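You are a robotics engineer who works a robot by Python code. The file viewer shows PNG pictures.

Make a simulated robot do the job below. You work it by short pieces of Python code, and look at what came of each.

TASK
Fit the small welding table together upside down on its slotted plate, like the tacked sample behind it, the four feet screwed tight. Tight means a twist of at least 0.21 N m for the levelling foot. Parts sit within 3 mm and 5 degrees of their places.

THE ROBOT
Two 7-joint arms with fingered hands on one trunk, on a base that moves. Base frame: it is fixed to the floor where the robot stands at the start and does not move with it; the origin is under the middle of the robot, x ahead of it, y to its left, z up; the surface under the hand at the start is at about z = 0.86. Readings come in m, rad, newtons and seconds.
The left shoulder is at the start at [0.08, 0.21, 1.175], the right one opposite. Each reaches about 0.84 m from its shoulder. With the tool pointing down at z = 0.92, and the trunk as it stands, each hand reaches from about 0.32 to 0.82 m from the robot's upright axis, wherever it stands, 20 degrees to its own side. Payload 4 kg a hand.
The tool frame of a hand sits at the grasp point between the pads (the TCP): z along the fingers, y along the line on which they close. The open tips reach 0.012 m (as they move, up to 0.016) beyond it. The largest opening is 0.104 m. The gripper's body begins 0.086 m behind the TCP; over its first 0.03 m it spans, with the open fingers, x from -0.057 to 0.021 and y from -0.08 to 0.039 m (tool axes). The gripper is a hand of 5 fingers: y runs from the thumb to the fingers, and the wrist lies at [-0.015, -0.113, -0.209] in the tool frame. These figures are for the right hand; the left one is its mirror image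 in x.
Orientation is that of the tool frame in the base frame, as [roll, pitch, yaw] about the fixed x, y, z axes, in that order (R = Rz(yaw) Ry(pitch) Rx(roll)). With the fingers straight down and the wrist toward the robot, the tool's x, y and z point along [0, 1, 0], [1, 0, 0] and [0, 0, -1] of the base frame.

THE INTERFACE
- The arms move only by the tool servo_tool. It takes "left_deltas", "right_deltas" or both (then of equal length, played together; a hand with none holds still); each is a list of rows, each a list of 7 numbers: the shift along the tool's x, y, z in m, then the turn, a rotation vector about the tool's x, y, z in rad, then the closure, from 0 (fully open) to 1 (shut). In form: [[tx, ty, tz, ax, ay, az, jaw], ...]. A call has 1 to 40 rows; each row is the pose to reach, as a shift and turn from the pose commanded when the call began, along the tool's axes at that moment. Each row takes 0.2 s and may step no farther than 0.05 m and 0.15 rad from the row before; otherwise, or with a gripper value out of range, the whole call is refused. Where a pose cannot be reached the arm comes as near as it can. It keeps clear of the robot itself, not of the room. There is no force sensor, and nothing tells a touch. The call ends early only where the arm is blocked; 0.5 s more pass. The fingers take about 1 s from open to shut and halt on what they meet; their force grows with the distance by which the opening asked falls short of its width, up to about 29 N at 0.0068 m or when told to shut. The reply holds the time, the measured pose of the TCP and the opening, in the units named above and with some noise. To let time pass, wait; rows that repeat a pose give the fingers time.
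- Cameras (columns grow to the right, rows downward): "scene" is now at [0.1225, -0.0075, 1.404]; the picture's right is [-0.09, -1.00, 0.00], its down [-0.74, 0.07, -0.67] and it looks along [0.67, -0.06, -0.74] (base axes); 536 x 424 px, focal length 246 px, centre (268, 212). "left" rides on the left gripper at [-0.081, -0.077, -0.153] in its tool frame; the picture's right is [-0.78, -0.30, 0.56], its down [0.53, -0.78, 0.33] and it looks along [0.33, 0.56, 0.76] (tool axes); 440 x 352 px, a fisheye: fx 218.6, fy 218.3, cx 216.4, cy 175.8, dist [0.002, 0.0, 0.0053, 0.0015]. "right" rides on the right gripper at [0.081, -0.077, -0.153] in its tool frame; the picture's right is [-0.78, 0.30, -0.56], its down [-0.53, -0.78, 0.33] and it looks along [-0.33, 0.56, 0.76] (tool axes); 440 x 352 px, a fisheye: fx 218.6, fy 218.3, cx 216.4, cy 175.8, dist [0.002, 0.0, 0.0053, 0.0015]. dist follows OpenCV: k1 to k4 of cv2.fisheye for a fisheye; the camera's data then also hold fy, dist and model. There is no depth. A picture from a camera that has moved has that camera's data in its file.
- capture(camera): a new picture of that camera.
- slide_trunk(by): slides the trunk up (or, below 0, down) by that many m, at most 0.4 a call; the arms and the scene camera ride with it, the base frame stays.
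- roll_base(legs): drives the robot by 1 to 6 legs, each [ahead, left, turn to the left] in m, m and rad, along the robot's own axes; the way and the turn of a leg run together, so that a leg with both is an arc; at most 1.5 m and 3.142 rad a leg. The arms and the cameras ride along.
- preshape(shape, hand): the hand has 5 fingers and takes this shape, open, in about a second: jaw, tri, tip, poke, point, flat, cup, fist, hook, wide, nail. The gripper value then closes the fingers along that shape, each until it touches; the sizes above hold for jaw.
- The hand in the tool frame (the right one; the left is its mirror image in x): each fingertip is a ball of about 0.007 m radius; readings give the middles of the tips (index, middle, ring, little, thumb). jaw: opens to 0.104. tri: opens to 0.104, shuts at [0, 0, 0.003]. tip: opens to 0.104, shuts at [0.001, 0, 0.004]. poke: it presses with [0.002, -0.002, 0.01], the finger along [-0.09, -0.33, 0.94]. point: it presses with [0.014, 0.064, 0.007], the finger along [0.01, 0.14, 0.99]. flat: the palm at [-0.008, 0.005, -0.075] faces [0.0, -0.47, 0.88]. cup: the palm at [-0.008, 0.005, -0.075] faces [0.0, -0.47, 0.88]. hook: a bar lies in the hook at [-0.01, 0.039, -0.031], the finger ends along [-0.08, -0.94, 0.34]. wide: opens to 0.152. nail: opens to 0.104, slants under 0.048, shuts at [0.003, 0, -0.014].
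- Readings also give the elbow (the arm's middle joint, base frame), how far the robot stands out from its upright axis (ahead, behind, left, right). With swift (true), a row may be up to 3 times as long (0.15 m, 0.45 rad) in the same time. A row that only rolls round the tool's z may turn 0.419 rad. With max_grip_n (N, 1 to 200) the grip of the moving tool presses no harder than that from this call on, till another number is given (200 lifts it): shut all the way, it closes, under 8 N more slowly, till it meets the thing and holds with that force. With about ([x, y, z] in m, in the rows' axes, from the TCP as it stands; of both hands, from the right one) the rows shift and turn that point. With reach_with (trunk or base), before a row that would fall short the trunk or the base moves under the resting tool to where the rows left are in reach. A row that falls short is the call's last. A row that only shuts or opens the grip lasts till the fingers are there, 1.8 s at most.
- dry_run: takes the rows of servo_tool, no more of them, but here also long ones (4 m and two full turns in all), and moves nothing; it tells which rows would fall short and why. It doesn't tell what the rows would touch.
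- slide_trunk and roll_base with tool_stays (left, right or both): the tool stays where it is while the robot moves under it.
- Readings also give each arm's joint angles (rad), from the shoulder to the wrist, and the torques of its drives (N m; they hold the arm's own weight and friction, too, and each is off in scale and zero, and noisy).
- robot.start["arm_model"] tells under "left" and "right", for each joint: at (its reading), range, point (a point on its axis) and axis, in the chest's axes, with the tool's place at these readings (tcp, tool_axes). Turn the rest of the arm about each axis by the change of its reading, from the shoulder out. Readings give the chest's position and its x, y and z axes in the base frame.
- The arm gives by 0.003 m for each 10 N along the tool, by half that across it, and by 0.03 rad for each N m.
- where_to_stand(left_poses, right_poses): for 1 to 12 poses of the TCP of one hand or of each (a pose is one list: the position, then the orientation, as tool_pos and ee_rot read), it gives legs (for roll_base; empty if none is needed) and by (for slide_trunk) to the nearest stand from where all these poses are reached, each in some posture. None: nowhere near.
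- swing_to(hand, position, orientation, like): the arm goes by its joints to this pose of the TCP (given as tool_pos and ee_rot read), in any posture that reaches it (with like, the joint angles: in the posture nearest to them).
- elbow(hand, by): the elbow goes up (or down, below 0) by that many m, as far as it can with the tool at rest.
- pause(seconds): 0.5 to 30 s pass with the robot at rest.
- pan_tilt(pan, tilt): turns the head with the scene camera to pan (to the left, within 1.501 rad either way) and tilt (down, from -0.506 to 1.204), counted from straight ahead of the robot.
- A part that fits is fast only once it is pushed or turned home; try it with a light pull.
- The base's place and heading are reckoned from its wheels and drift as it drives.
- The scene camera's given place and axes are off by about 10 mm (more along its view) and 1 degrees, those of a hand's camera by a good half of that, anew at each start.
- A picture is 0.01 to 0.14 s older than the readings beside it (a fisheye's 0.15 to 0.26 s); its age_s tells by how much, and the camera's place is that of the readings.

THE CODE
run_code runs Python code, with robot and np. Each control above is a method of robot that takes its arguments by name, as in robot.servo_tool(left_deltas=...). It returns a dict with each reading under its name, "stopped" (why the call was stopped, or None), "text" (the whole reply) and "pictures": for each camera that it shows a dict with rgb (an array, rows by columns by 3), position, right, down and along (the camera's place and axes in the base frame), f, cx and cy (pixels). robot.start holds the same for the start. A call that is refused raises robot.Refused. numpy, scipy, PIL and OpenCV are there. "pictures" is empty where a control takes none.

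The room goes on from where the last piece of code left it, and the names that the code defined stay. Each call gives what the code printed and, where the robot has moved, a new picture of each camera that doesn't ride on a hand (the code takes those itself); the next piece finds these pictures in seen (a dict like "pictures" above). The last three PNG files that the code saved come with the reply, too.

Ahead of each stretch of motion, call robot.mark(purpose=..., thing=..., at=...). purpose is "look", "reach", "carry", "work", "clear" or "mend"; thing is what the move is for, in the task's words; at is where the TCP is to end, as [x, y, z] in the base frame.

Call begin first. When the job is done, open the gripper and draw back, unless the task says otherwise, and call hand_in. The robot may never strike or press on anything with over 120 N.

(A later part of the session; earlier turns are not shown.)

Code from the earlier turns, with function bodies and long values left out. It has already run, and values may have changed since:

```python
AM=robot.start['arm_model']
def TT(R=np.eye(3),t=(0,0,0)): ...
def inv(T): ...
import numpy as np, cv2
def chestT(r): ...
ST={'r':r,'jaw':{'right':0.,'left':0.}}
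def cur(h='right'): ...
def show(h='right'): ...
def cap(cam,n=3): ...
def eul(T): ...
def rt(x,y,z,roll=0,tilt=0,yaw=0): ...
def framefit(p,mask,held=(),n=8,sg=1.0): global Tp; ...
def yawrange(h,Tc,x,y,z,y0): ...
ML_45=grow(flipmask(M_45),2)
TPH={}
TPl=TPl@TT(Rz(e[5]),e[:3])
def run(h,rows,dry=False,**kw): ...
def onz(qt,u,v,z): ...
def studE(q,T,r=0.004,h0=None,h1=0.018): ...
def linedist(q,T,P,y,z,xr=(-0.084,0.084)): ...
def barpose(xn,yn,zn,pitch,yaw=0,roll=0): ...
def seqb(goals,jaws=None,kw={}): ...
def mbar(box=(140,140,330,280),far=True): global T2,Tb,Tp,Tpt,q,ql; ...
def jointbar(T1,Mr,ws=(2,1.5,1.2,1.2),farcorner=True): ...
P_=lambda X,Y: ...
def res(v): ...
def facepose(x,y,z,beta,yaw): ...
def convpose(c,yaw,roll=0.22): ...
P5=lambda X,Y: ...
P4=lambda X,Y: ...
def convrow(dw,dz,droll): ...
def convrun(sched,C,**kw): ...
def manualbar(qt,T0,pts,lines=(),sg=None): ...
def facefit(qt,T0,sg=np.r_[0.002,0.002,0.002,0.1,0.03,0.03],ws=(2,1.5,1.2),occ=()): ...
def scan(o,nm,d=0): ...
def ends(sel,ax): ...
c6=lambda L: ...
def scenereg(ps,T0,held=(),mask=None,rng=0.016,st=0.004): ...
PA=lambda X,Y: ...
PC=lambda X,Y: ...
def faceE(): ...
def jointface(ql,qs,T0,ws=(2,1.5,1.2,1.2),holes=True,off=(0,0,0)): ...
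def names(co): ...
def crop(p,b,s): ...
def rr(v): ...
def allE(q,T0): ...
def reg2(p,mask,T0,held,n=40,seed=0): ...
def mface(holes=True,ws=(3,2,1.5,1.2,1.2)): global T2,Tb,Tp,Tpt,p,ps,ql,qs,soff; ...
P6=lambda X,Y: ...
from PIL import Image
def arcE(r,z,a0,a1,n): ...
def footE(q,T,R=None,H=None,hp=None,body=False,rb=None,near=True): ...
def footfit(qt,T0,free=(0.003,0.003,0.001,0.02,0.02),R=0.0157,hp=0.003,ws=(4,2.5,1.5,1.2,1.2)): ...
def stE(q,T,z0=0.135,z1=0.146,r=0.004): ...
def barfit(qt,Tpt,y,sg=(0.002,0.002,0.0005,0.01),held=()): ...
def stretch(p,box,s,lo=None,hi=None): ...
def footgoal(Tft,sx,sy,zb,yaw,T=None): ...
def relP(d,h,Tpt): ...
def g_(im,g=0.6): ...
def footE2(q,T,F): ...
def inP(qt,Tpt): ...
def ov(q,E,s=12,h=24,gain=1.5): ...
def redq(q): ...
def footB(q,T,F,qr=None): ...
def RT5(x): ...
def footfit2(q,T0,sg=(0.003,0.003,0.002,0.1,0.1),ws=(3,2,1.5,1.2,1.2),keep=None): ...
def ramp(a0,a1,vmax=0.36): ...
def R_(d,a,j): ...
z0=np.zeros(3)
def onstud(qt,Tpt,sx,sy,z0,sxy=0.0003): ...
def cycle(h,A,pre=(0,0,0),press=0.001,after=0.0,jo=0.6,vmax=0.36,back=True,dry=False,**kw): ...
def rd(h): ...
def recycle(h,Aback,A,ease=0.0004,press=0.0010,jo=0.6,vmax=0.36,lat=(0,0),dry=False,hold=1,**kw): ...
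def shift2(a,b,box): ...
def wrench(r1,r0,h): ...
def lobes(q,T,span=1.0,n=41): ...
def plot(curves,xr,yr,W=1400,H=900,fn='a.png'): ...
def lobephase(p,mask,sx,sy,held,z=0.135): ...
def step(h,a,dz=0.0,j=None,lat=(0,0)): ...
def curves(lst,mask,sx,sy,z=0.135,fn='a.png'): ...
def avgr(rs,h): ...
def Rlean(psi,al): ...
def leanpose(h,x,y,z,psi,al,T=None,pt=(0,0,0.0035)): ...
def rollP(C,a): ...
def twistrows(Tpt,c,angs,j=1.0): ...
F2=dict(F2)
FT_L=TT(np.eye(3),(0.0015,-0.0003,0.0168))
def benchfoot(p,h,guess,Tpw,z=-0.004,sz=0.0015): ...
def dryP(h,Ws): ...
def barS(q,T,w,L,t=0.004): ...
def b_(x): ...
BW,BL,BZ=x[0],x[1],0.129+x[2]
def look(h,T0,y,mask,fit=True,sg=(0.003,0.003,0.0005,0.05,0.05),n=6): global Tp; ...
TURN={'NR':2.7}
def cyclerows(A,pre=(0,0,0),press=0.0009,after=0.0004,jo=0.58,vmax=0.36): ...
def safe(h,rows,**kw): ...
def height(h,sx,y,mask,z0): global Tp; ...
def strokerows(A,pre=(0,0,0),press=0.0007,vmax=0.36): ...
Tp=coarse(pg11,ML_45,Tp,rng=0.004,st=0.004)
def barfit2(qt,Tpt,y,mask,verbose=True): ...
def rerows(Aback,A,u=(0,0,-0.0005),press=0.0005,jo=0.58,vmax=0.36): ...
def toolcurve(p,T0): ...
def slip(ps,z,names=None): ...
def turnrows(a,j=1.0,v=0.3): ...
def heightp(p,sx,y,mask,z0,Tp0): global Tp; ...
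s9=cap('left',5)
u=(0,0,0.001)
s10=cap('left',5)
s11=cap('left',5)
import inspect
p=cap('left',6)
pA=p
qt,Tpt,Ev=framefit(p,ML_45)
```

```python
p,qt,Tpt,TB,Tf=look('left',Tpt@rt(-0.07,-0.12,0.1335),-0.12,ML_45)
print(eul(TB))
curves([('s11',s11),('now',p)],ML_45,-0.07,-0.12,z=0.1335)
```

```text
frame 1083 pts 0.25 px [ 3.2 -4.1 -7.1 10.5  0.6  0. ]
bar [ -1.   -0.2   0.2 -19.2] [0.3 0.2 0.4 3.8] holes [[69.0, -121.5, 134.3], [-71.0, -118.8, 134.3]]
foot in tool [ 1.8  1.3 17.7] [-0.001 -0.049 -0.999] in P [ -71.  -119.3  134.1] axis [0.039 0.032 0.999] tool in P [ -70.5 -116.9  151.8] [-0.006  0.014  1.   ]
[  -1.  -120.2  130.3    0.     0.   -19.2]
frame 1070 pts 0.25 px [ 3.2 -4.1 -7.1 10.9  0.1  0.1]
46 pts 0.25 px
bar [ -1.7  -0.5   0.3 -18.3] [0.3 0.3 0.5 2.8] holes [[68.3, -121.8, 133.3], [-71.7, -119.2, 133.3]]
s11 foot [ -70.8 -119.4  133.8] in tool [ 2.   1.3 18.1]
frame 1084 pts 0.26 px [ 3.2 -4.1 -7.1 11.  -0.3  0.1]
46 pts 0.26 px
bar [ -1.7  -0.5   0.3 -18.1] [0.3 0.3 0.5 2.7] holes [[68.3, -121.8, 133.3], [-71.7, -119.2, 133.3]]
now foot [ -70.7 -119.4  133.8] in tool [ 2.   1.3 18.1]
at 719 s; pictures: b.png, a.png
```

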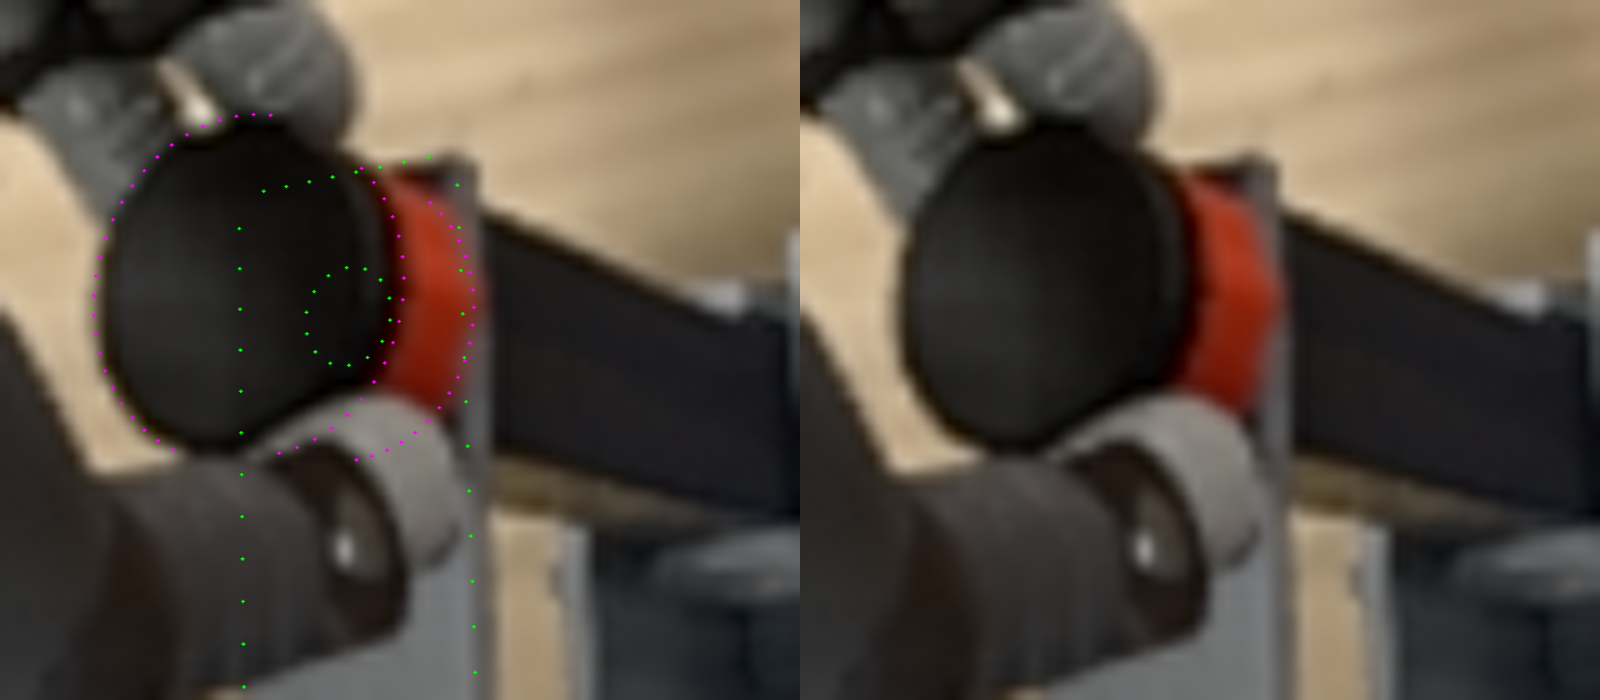

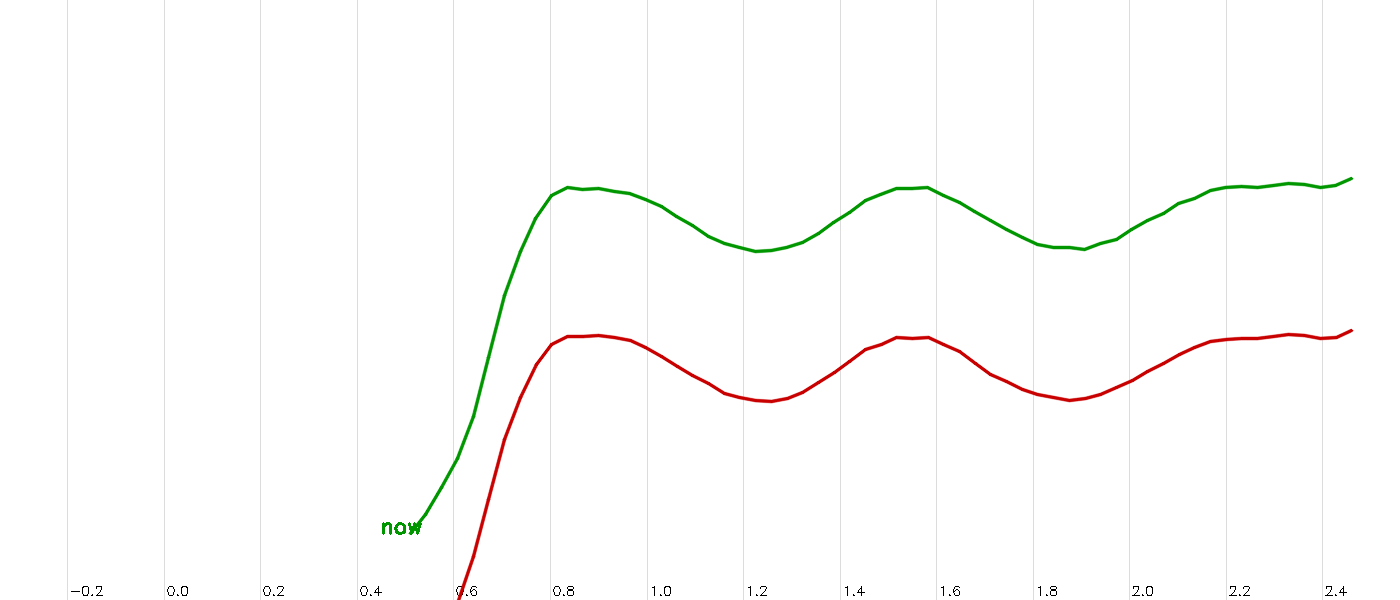

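```python
robot.mark(purpose='work',thing='levelling foot',at=[float(x) for x in cur('left')[:3,3]])
u=(0,0.0005,-0.0022)
rows=[R_(z0,0,0.56),R_(u,-0.1,0.56)]+[R_(u,a,0.56) for a in ramp(-0.1,-1.38,0.40)]+[R_(u,-1.4,0.56)]
safe('left',rows)
r0=dict(ST['r']);rd('left')
p,qt,Tpt,TB,Tf=look('left',Tpt@rt(-0.07,-0.12,0.1335) if False else TT(np.diag([1,-1,-1.]),(0.0015,0,0.02)),-0.12,ML_45)
t0=p
```

```text
tips [[-9.0, 29.8, 3.9], [8.3, 29.8, 3.6], [-0.4, -31.3, 3.4]] tau [0.68, 10.28, -1.56, 6.36, 0.36, 0.6, 0.15] w 0.0447
frame 894 pts 0.20 px [ 0.5 -5.4 -7.6 -4.3  3.3 23.8]
bar [ 0.4  1.3 -0.  11. ] [0.2 0.5 0.4 5.9] holes [[70.4, -117.9, 134.1], [-69.6, -119.4, 134.1]]
foot in tool [ 1.8  0.3 20.2] [-0.02  -0.003 -1.   ] in P [ -69.5 -119.4  135.4] axis [-0.03   0.007  1.   ] tool in P [ -71.4 -119.1  155.5] [-0.01   0.007  1.   ]
at 722 s; pictures: scene, b.png
```

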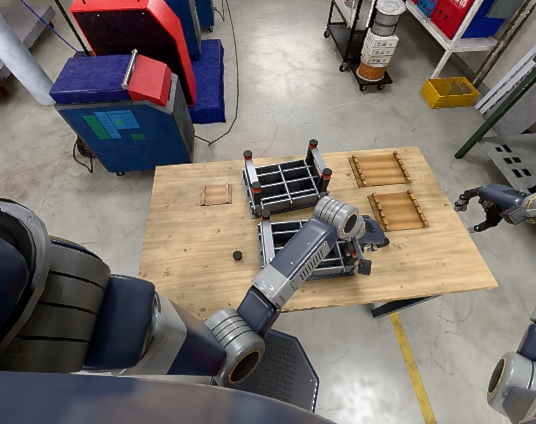

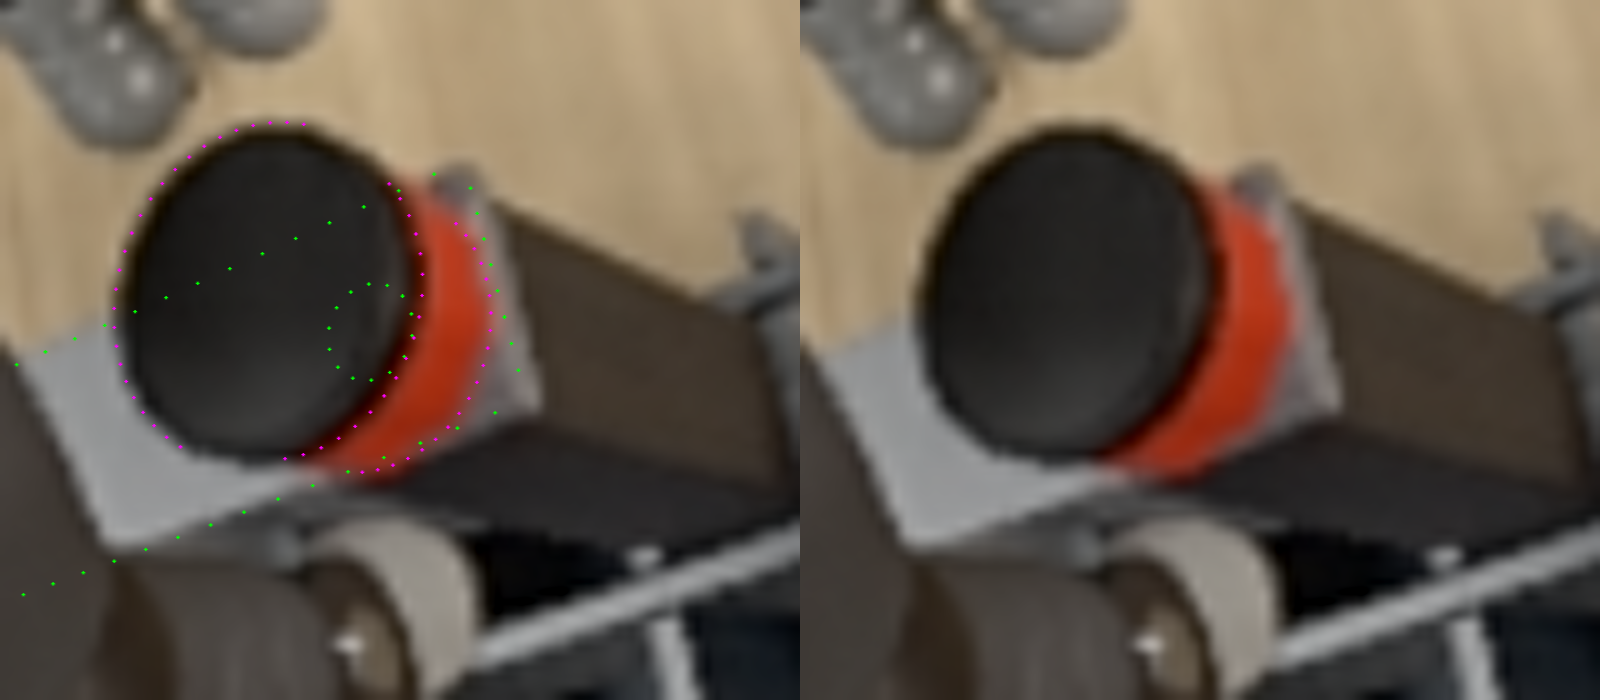

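```python
run('left',[R_(z0,0,1.0),R_(z0,0,1.0)],max_grip_n=20)
r0=dict(ST['r']);rd('left');t1=cap('left',6)
tips=np.array(r0['left_fingertips'])[[0,1,4]]*1000
ok=abs(tips[2,0])<3 and tips[2,1]<-15 and tips[0,1]>13 and tips[1,1]>13
print(ok)
if ok:
    run('left',[R_(z0,a,1.0) for a in (0.14,0.3,0.42,0.45,0.45)])
    r1=dict(ST['r']);rd('left');t2=cap('left',6);wrench(r1,r0,'left')
    curves([('open',t0),('grip',t1),('twist',t2)],ML_45,-0.07,-0.12,z=0.134)
    Image.fromarray(np.hstack([g_(crop(p,(175,170,275,265),5),0.7) for p in (t0,t1,t2)])).save('b.png')
```

```text
tips [[-9.6, 16.7, 3.8], [9.6, 19.1, 3.7], [-0.2, -20.3, 2.9]] tau [2.5, 11.19, -0.97, 6.79, -0.02, 1.01, -0.02] w 0.0218
True
tips [[-8.3, 18.4, 3.7], [8.5, 16.4, 4.2], [-5.6, -20.7, 2.5]] tau [-0.38, 11.57, -1.26, 5.94, 0.81, -0.09, -0.07] w 0.0217
F [-5.   0.4  1.2] M [-0.01  0.   -0.31] sdMz 0.09
frame 895 pts 0.21 px [ 0.4 -5.5 -7.8 -7.2  5.4 24.8]
25 pts 0.22 px
bar [-1.6 -1.   0.  -4.2] [0.3 0.2 0.4 2.3] holes [[68.4, -121.3, 133.0], [-71.6, -120.7, 133.0]]
open foot [ -69.3 -120.1  134.2] in tool [ 2.1  0.9 21.1]
frame 909 pts 0.23 px [ 3.6 -3.8 -8.4 -2.9  6.7  2.8]
21 pts 0.14 px
bar [ 0.5 -0.7 -0.1 -9.7] [0.3 0.2 0.5 2.6] holes [[70.5, -121.4, 132.9], [-69.5, -120.0, 132.9]]
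grip foot [ -69.9 -119.8  134.1] in tool [ 3.6  0.5 20.9]
frame 999 pts 0.23 px [ 4.4 -4.1 -6.8  3.2  8.2  2.6]
48 pts 0.20 px
bar [  0.   -0.7   0.5 -29. ] [0.2 0.2 0.3 3. ] holes [[70.0, -122.8, 133.5], [-70.0, -118.7, 133.5]]
twist foot [ -70.3 -118.9  134.1] in tool [ 1.4 -0.9 20.5]
at 726 s; pictures: scene, a.png, b.png
```

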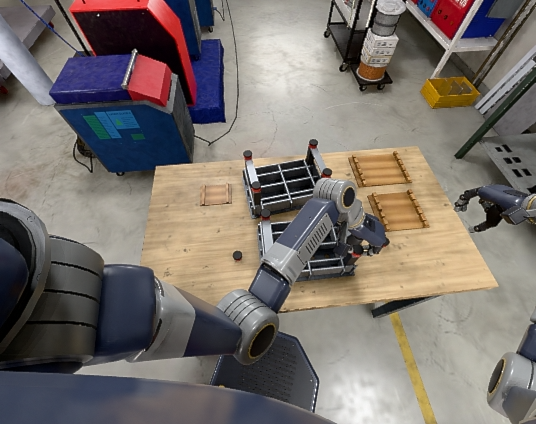

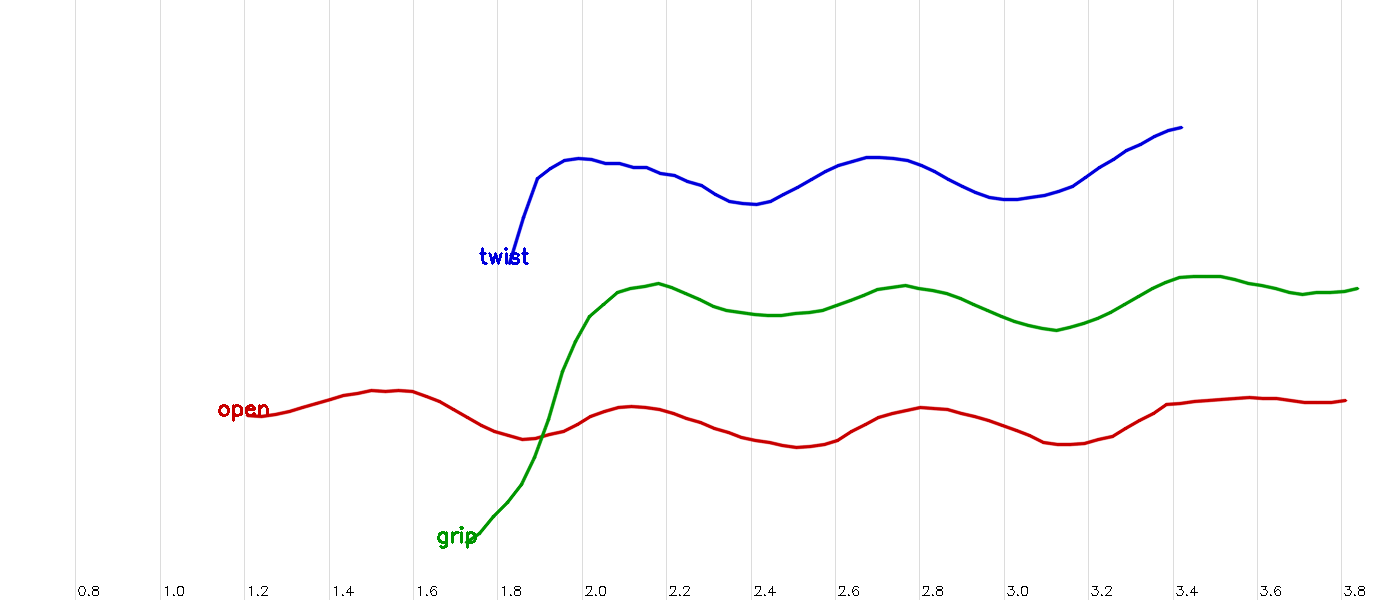

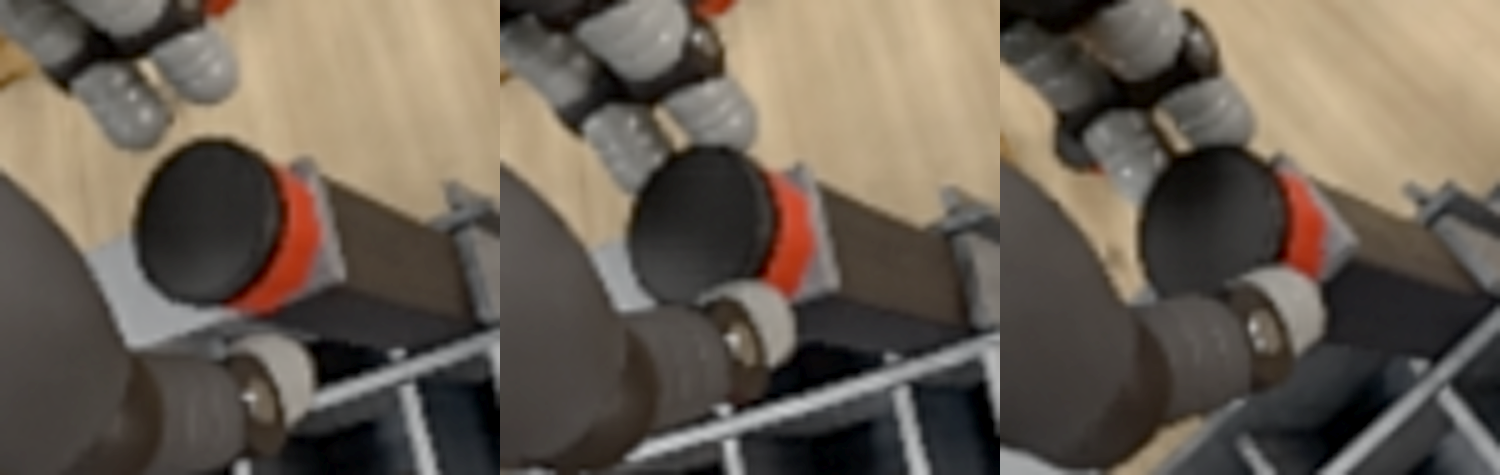

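```python
run('left',[R_(z0,0,0.62),R_(z0,-0.03,0.6),R_(z0,-0.03,0.6)])
rd('left');t3=cap('left',6)
p,qt,Tpt,TB,Tf=look('left',TT(np.diag([1,-1,-1.]),(0.0015,0,0.0205)),-0.12,ML_45)
curves([('open',t0),('twist',t2),('open2',t3)],ML_45,-0.07,-0.12,z=0.134)
```

```text
tips [[-9.5, 26.2, 3.9], [9.6, 28.2, 4.1], [0.1, -28.7, 3.3]] tau [0.57, 12.55, -1.54, 5.83, 0.65, 0.16, 0.1] w 0.0401
frame 1036 pts 0.24 px [ 4.3 -4.9 -5.8  2.   7.4  2.9]
bar [-0.5 -3.2 -0.2 18.8] [0.2 0.3 0.3 5.3] holes [[69.5, -121.8, 133.9], [-70.4, -124.5, 133.9]]
foot in tool [ 1.8  0.7 20.4] [-0.011 -0.019 -1.   ] in P [ -70.  -119.8  134. ] axis [-0.019  0.029  0.999] tool in P [ -71.8 -118.6  154.3] [-0.013  0.008  1.   ]
frame 894 pts 0.21 px [ 0.4 -5.5 -7.9 -7.1  7.4 23.1]
23 pts 0.18 px
bar [ 1.2 -0.8  0.  -5.8] [0.3 0.2 0.4 2.7] holes [[71.2, -121.2, 133.0], [-68.8, -120.4, 133.0]]
open foot [ -69.5 -120.3  134.1] in tool [ 2.1  0.9 21.1]
frame 1000 pts 0.23 px [ 4.4 -4.1 -6.7  2.9  7.7  3.8]
48 pts 0.18 px
bar [ -0.   -0.8   0.4 -29.7] [0.2 0.2 0.3 3. ] holes [[70.0, -122.9, 133.4], [-70.0, -118.7, 133.4]]
twist foot [ -70.4 -118.8  134.1] in tool [ 1.4 -0.9 20.4]
frame 1041 pts 0.25 px [ 4.3 -5.  -5.9  1.3  7.   2.9]
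47 pts 0.24 px
bar [  0.2  -0.5   0.4 -15.3] [0.3 0.3 0.4 3. ] holes [[70.2, -121.6, 133.4], [-69.8, -119.4, 133.4]]
open2 foot [ -70.  -119.8  134. ] in tool [ 1.7  0.6 20.4]
at 728 s; pictures: scene, b.png, a.png
```

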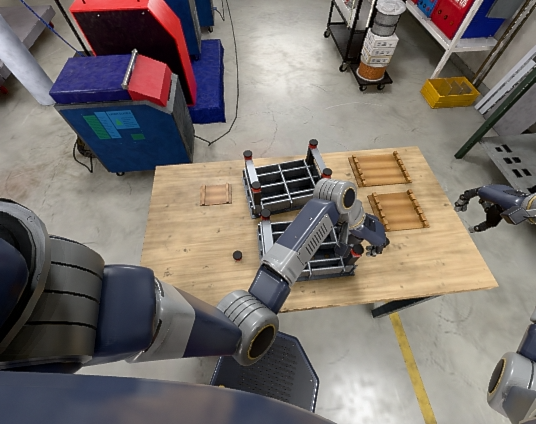

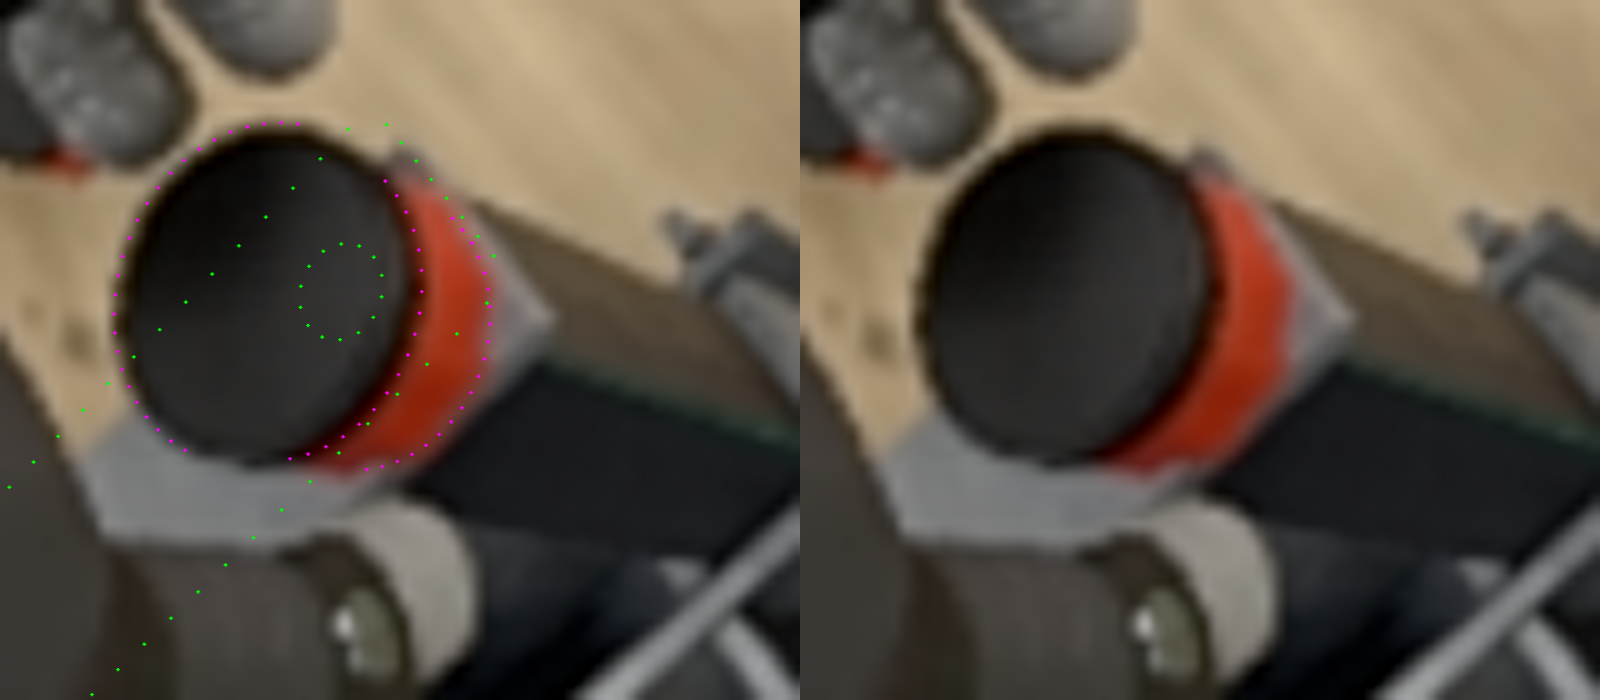

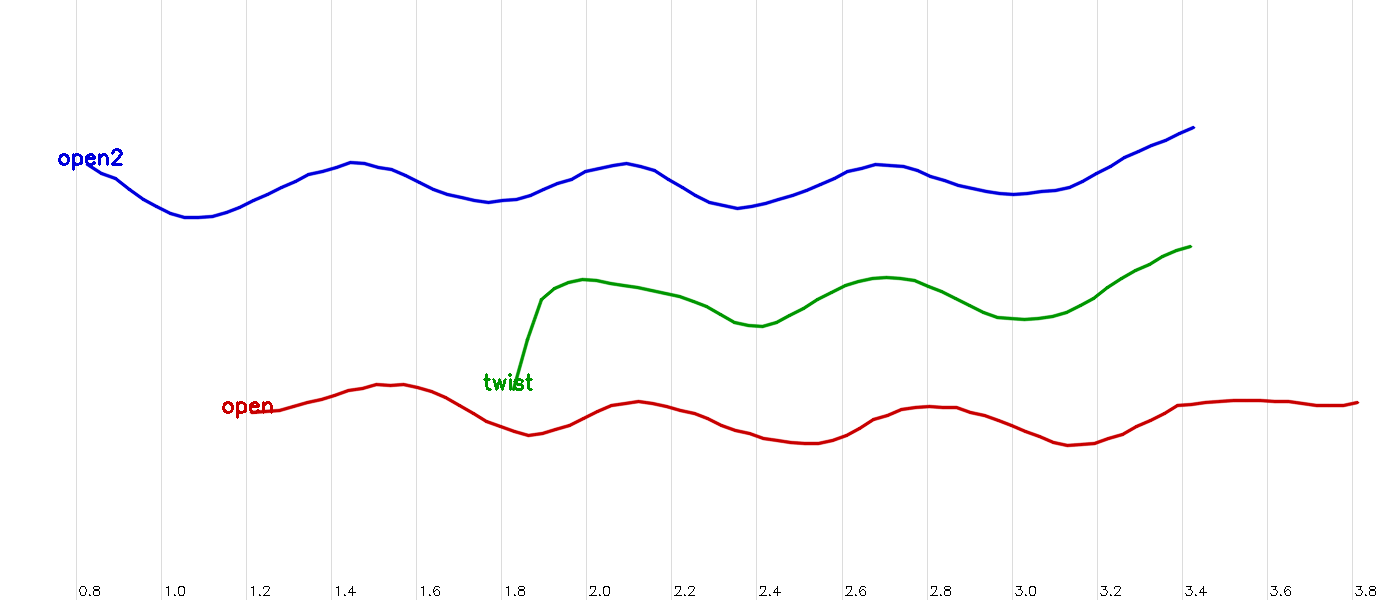

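```python
run('left',[R_((0,0.0002,0),0,1.0),R_((0,0.0002,0),0,1.0)],max_grip_n=27)
r0=dict(ST['r']);rd('left');t4=cap('left',6)
tips=np.array(r0['left_fingertips'])[[0,1,4]]*1000
ok=abs(tips[2,0])<3 and tips[2,1]<-15 and tips[0,1]>13 and tips[1,1]>13 and tips[1,0]<12.5 and tips[0,0]>-12.5
print(ok)
if ok:
    run('left',[R_(z0,a,1.0) for a in (0.16,0.34,0.42,0.42)])
    r1=dict(ST['r']);rd('left');t5=cap('left',6);wrench(r1,r0,'left')
    curves([('open2',t3),('grip',t4),('twist',t5)],ML_45,-0.07,-0.12,z=0.134)
    Image.fromarray(np.hstack([g_(crop(p,(175,170,275,265),5),0.7) for p in (t3,t4,t5)])).save('b.png')
else:
    Image.fromarray(np.hstack([g_(crop(p,(175,170,275,265),5),0.7) for p in (t3,t4)])).save('b.png')
```

```text
tips [[-9.1, 18.7, 3.4], [10.3, 19.3, 4.4], [-0.1, -19.9, 3.5]] tau [1.0, 12.07, -1.28, 6.28, 0.7, 0.51, 0.07] w 0.0218
True
tips [[-9.1, 18.7, 3.4], [9.6, 16.0, 3.8], [-7.6, -19.3, 2.7]] tau [-0.06, 12.66, -1.34, 4.82, 0.99, -1.01, -0.12] w 0.0198
F [-3.4  3.1  2. ] M [ 0.03  0.09 -0.52] sdMz 0.09
frame 1036 pts 0.24 px [ 4.3 -5.1 -6.   0.2  6.9  2.5]
47 pts 0.25 px
bar [  0.3  -0.6   0.4 -15. ] [0.3 0.3 0.4 3.1] holes [[70.3, -121.6, 133.4], [-69.7, -119.5, 133.4]]
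open2 foot [ -70.  -119.9  134. ] in tool [ 1.7  0.6 20.3]
frame 996 pts 0.22 px [ 4.7 -3.7 -7.  -2.3  8.8  1. ]
50 pts 0.22 px
bar [  0.3  -0.6   0.3 -16.3] [0.3 0.2 0.4 2.7] holes [[70.2, -121.7, 133.3], [-69.7, -119.5, 133.3]]
grip foot [ -70.4 -120.1  134.1] in tool [ 2.2 -0.3 20.3]
frame 1188 pts 0.18 px [  8.2  -7.9  -7.4  -1.6   8.9 -33.6]
39 pts 0.25 px
bar [ -1.9   0.5   0.3 -12.8] [0.1 0.3 0.4 3.4] holes [[68.1, -120.4, 133.3], [-71.8, -118.6, 133.3]]
twist foot [ -71.2 -119.6  134.1] in tool [-0.9 -0.3 20.8]
at 730 s; pictures: scene, a.png, b.png
```

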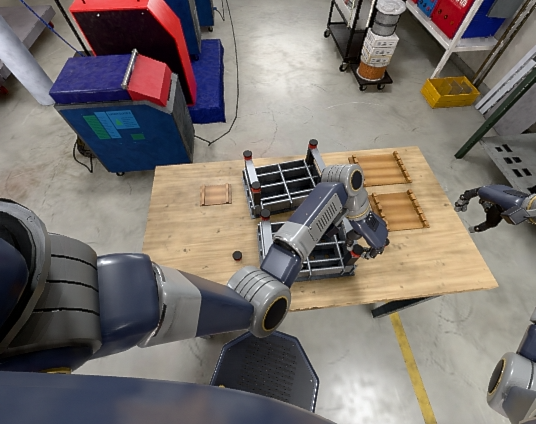

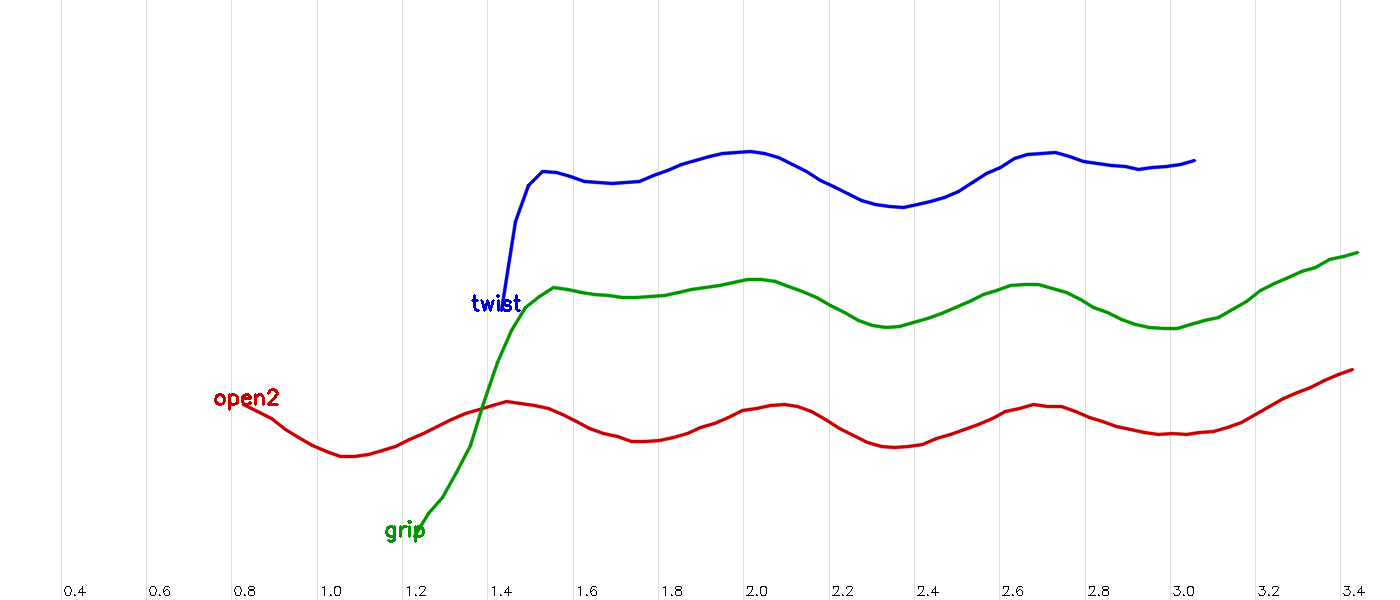

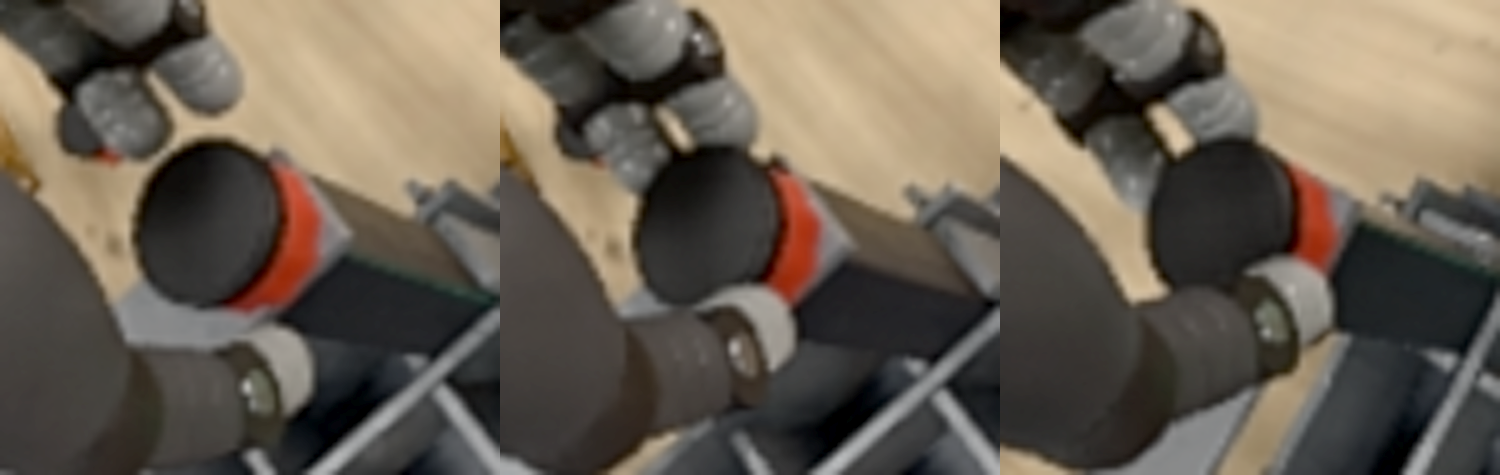

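```python
robot.mark(purpose='clear',thing='levelling foot',at=[float(x) for x in cur('left')[:3,3]])
run('left',[R_(z0,0,0.55),R_((0,0,-0.004),0,0.55),R_((0,0,-0.004),0,0.55)],max_grip_n=12)
r2=dict(ST['r']);rd('left');t6=cap('left',6);wrench(r1,r2,'left')
curves([('open',t0),('open2',t3),('open3',t6)],ML_45,-0.07,-0.12,z=0.134)
Image.fromarray(np.hstack([g_(crop(p,(175,170,275,265),5),0.7) for p in (t3,t5,t6)])).save('b.png')
```

```text
tips [[-8.8, 30.8, 4.0], [9.4, 30.6, 4.2], [0.4, -31.7, 2.5]] tau [0.65, 13.78, -1.04, 5.37, 0.8, -0.02, 0.1] w 0.0476
F [-2.2  2.3  0.8] M [-0.05  0.04 -0.41] sdMz 0.09
frame 890 pts 0.21 px [  0.8  -5.7  -8.1 -13.6   7.4  17.9]
22 pts 0.17 px
bar [  1.3  -0.5  -0.2 -13.2] [0.3 0.2 0.4 2.6] holes [[71.3, -121.4, 132.8], [-68.7, -119.5, 132.8]]
open foot [ -69.5 -121.   134. ] in tool [ 1.8  0.6 20.6]
frame 1018 pts 0.23 px [ 4.4 -5.3 -6.5 -6.6  7.1  2.1]
47 pts 0.21 px
bar [  0.1  -1.2   0.3 -14.4] [0.3 0.2 0.4 2.5] holes [[70.1, -122.2, 133.3], [-69.9, -120.2, 133.3]]
open2 foot [ -70.2 -120.4  134. ] in tool [ 1.6  0.5 20.1]
frame 1225 pts 0.18 px [ 5.3 -6.1 -7.5 -5.2  8.   0.6]
64 pts 0.18 px
bar [-0.6 -0.9  0.5 -9. ] [0.2 0.2 0.3 2.4] holes [[69.4, -121.5, 133.5], [-70.6, -120.2, 133.5]]
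open3 foot [ -70.3 -120.4  133.9] in tool [ 1.9 -0.4 24.2]
at 732 s; pictures: scene, a.png, b.png
```

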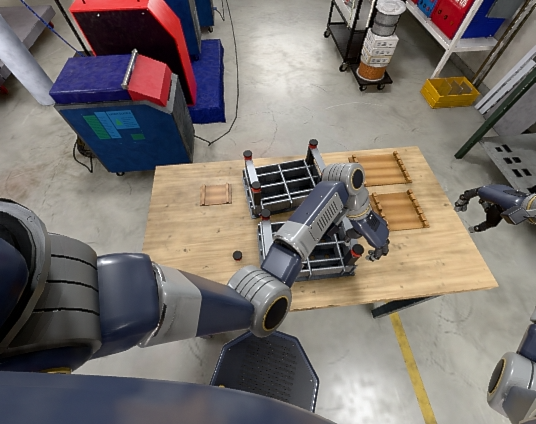

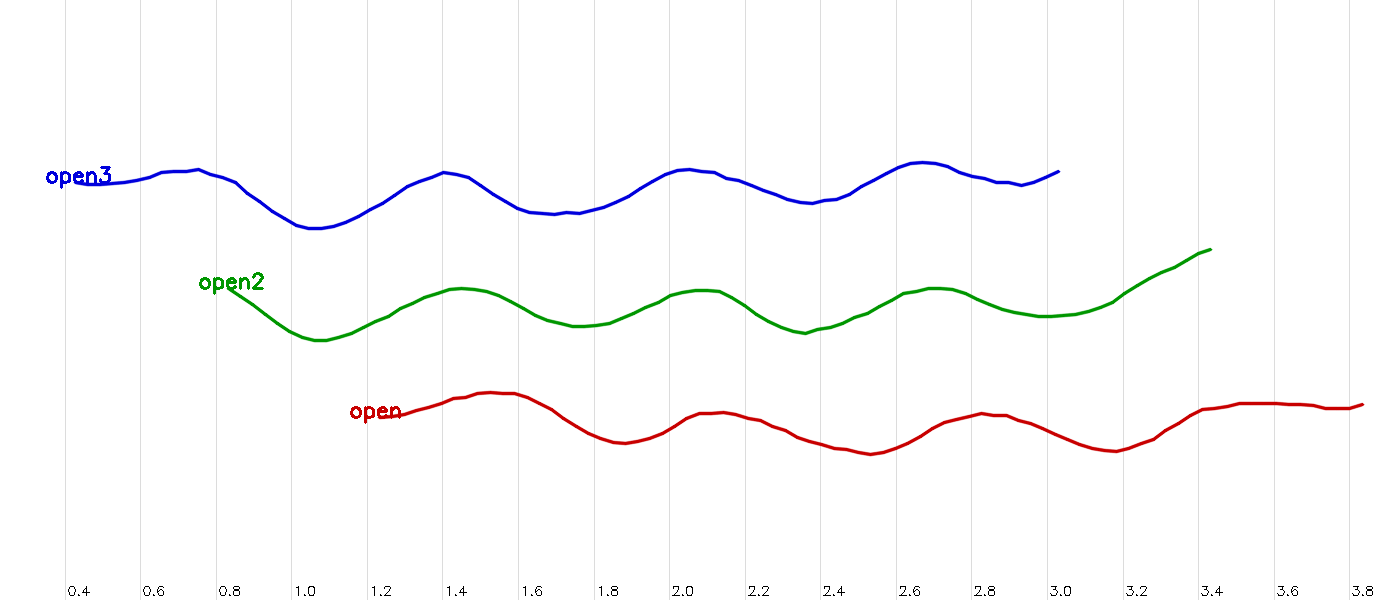

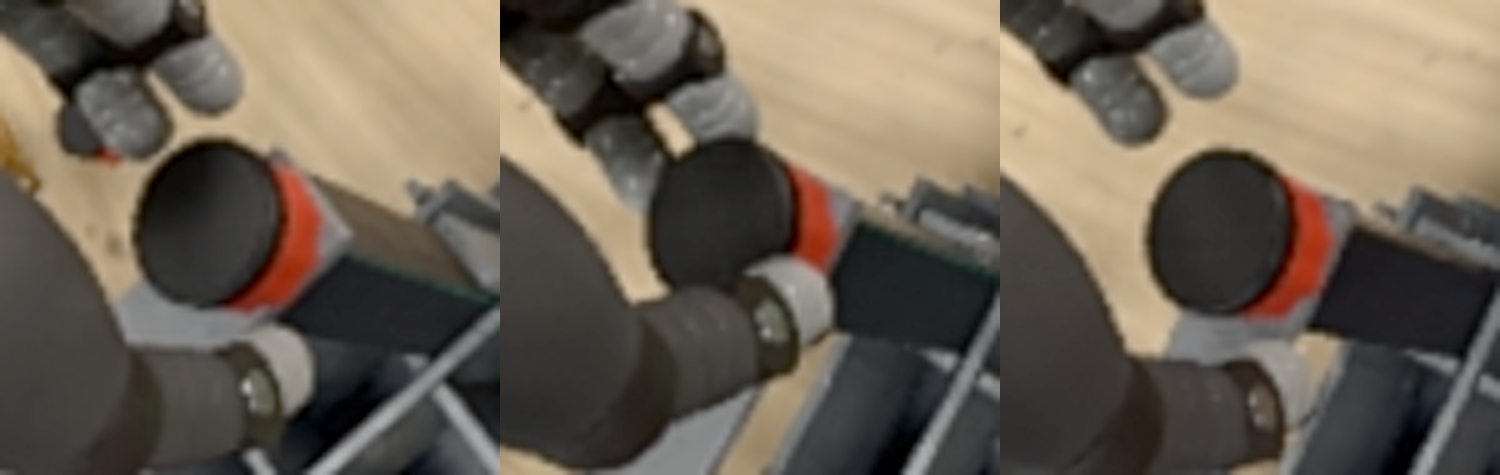

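```python
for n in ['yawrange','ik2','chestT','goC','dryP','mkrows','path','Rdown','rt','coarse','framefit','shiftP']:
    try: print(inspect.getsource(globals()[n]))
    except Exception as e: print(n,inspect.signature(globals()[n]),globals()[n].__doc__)
show('left');show('right');print(eul(inv(TPl)@Tp),eul(inv(TPl)@TPH['right']),eul(inv(TPl)@TPH['left']));print(eul(FT_L))
print(ST['r']['trunk travel left (down, up)'],ST['r']['robot x, y, heading'],ST['r']['chest position'])
```

```text
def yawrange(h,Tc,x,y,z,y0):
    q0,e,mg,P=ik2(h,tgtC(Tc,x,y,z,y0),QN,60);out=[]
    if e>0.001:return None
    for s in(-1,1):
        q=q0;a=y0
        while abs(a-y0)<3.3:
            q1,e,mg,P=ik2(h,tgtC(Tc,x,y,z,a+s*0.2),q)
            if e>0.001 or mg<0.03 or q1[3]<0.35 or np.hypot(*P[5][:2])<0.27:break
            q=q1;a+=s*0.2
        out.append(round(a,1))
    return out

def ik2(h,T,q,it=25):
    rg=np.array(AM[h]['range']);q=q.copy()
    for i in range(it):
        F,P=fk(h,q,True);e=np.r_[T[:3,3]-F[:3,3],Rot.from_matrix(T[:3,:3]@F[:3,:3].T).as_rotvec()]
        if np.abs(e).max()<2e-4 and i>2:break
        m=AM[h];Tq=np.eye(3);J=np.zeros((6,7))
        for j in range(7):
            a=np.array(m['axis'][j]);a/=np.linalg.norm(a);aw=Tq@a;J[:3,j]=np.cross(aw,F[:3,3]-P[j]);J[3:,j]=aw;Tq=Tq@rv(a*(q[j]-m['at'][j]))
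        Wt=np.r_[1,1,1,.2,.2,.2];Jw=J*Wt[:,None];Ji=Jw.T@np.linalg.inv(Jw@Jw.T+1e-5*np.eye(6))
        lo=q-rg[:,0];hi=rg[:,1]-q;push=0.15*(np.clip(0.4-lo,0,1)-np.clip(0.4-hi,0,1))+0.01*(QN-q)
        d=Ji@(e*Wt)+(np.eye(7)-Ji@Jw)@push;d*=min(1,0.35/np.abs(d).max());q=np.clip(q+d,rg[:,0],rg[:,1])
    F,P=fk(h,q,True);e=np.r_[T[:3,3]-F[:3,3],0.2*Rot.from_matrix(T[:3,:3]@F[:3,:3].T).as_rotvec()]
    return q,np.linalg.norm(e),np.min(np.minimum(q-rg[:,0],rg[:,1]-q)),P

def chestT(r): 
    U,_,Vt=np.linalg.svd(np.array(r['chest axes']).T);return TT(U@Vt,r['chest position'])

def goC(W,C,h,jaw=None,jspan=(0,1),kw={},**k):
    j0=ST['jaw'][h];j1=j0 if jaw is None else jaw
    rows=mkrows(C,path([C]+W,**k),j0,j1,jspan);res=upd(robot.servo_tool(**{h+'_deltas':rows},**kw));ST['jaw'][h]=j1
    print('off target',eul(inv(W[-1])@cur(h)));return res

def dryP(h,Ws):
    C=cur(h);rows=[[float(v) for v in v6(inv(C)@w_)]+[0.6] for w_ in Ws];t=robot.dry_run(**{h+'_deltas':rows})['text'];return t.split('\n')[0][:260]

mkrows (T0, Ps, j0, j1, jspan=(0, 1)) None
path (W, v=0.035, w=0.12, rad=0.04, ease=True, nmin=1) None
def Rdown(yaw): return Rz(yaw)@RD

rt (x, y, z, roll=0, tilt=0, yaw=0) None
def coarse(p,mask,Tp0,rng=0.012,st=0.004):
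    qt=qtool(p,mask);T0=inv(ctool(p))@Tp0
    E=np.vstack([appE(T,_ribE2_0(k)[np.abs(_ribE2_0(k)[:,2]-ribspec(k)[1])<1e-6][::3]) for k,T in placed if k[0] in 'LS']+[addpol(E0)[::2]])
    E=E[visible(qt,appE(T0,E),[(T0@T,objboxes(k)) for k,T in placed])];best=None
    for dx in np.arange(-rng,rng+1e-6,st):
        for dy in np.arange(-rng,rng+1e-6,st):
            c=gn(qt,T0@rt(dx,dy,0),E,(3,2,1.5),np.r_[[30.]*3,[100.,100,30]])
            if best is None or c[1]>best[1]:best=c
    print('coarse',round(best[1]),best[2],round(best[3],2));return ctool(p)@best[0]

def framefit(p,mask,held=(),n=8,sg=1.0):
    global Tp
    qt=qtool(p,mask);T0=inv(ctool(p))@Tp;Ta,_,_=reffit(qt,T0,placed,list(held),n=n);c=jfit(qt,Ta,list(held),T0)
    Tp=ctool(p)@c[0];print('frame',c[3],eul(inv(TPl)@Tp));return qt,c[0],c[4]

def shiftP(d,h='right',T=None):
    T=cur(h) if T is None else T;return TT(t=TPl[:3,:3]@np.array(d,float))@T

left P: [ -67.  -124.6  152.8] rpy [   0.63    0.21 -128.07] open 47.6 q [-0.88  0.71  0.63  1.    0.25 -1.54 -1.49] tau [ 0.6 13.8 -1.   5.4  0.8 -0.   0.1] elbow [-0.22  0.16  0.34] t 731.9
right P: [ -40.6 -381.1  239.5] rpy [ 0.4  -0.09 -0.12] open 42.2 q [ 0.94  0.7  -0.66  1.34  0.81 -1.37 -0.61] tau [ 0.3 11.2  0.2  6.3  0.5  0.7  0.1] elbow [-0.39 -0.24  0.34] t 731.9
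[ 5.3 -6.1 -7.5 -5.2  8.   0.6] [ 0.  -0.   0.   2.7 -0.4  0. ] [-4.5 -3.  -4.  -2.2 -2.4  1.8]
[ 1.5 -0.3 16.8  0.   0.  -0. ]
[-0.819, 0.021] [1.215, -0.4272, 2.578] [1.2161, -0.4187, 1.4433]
at 732 s; pictures: none, as the robot has not moved
```

```python
Tc=inv(TPl)@chestT(ST['r']);print(eul(Tc))
for back,side in [(0,0),(0.04,0),(0.06,0),(0.09,0)]:
    T2=Tc@TT(t=(-back,side,0))
    print(back,side,'R pick',yawrange('right',T2,0,-0.279,0.012,-0.5),'R FR',yawrange('right',T2,0.07,-0.12,0.155,0),'L pick',yawrange('left',T2,0.003,0.219,0.012,0),yawrange('left',T2,0.003,0.219,0.012,-1.2),'L NL',yawrange('left',T2,-0.07,0.12,0.155,-1.6),yawrange('left',T2,-0.07,0.12,0.155,0.0))
```

```text
[-408.8  166.2  573.9    1.6    2.5 -387.3]
0 0 R pick None R FR None L pick None None L NL None None
0.04 0 R pick None R FR None L pick None None L NL None None
0.06 0 R pick None R FR None L pick None None L NL None None
0.09 0 R pick None R FR None L pick None None L NL None None
at 732 s; pictures: none, as the robot has not moved
```

```python
Tc=chestT(ST['r'])
for back,side in [(0,0),(0.04,0),(0.06,0),(0.09,0)]:
    T2=Tc@TT(t=(-back,side,0))
    print(back,side,'R pick',yawrange('right',T2,0,-0.279,0.012,-0.5),'R FR',yawrange('right',T2,0.07,-0.12,0.155,0),'L pick',yawrange('left',T2,0.003,0.219,0.012,0),yawrange('left',T2,0.003,0.219,0.012,-1.2),'L NL',yawrange('left',T2,-0.07,0.12,0.155,-1.6),yawrange('left',T2,-0.07,0.12,0.155,0.0))
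print(AM['left']['range'])
```

```text
0 0 R pick [-1.9, 0.7] R FR [-2.2, 1.6] L pick [-3.4, 1.4] [-3.8, 0.4] L NL [-3.2, -0.8] [0.0, 0.0]
0.04 0 R pick [-1.5, 0.3] R FR [-1.8, 1.2] L pick [-3.4, 1.0] [-3.6, 1.0] L NL [-3.6, -0.4] [0.0, 0.4]
0.06 0 R pick [-1.3, 0.1] R FR [-1.6, 1.0] L pick [-3.4, 2.2] [-3.4, 0.8] L NL [-3.6, 1.4] [-3.0, 0.6]
0.09 0 R pick [-1.1, -0.1] R FR [-1.4, 0.8] L pick [-2.6, 2.0] [-2.6, 2.0] L NL [-3.8, 0.6] [-3.4, 0.6]
[[-1.8675, 1.8675], [-1.15192, 2.16421], [-2.56563, 2.56563], [0.03491, 2.56563], [-2.86234, 2.86234], [-2.00713, 2.00713], [-3.00197, 3.00197]]
at 732 s; pictures: none, as the robot has not moved
```

```python
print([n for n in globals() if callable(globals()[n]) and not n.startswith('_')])
Image.fromarray(crop(pA,(110,255,230,352),8)).save('a.png')
```

```text
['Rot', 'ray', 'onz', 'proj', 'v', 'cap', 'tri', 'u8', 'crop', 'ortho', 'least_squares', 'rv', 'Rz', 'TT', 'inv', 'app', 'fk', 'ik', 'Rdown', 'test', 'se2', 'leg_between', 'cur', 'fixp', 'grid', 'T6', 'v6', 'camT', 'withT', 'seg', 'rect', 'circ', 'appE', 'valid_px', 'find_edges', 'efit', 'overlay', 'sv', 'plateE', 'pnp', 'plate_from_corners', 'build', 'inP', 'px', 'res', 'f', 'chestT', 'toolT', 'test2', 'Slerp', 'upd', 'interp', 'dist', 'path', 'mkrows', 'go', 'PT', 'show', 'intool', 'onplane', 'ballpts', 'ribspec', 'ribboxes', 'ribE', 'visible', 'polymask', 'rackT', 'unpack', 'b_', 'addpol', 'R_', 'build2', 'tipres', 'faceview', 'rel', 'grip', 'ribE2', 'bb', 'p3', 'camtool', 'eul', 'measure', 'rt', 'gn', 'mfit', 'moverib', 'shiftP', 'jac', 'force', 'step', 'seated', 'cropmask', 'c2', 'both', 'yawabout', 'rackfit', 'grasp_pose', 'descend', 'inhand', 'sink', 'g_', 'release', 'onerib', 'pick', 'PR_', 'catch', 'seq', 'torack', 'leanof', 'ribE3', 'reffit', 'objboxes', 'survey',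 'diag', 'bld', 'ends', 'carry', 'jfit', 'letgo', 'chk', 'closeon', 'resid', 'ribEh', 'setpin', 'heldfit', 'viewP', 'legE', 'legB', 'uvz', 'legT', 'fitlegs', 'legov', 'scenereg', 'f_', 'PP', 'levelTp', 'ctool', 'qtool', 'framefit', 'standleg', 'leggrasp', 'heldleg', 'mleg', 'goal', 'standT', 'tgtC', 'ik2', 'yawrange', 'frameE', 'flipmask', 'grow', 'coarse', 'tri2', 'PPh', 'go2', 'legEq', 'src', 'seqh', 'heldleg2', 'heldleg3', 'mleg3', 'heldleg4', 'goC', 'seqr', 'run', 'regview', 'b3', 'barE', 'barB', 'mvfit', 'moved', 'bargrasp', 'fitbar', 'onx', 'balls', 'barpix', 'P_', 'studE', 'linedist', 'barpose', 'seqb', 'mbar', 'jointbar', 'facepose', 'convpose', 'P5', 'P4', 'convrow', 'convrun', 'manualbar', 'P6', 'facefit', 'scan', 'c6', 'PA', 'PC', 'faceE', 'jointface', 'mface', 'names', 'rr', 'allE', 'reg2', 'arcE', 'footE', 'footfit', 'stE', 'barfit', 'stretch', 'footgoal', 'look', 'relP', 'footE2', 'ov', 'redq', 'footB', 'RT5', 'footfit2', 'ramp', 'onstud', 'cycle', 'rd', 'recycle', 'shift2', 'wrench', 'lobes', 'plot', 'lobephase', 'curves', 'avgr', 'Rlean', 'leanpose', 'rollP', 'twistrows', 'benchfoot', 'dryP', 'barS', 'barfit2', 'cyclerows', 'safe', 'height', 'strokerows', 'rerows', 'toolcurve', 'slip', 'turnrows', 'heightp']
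at 732 s; pictures: a.png
```

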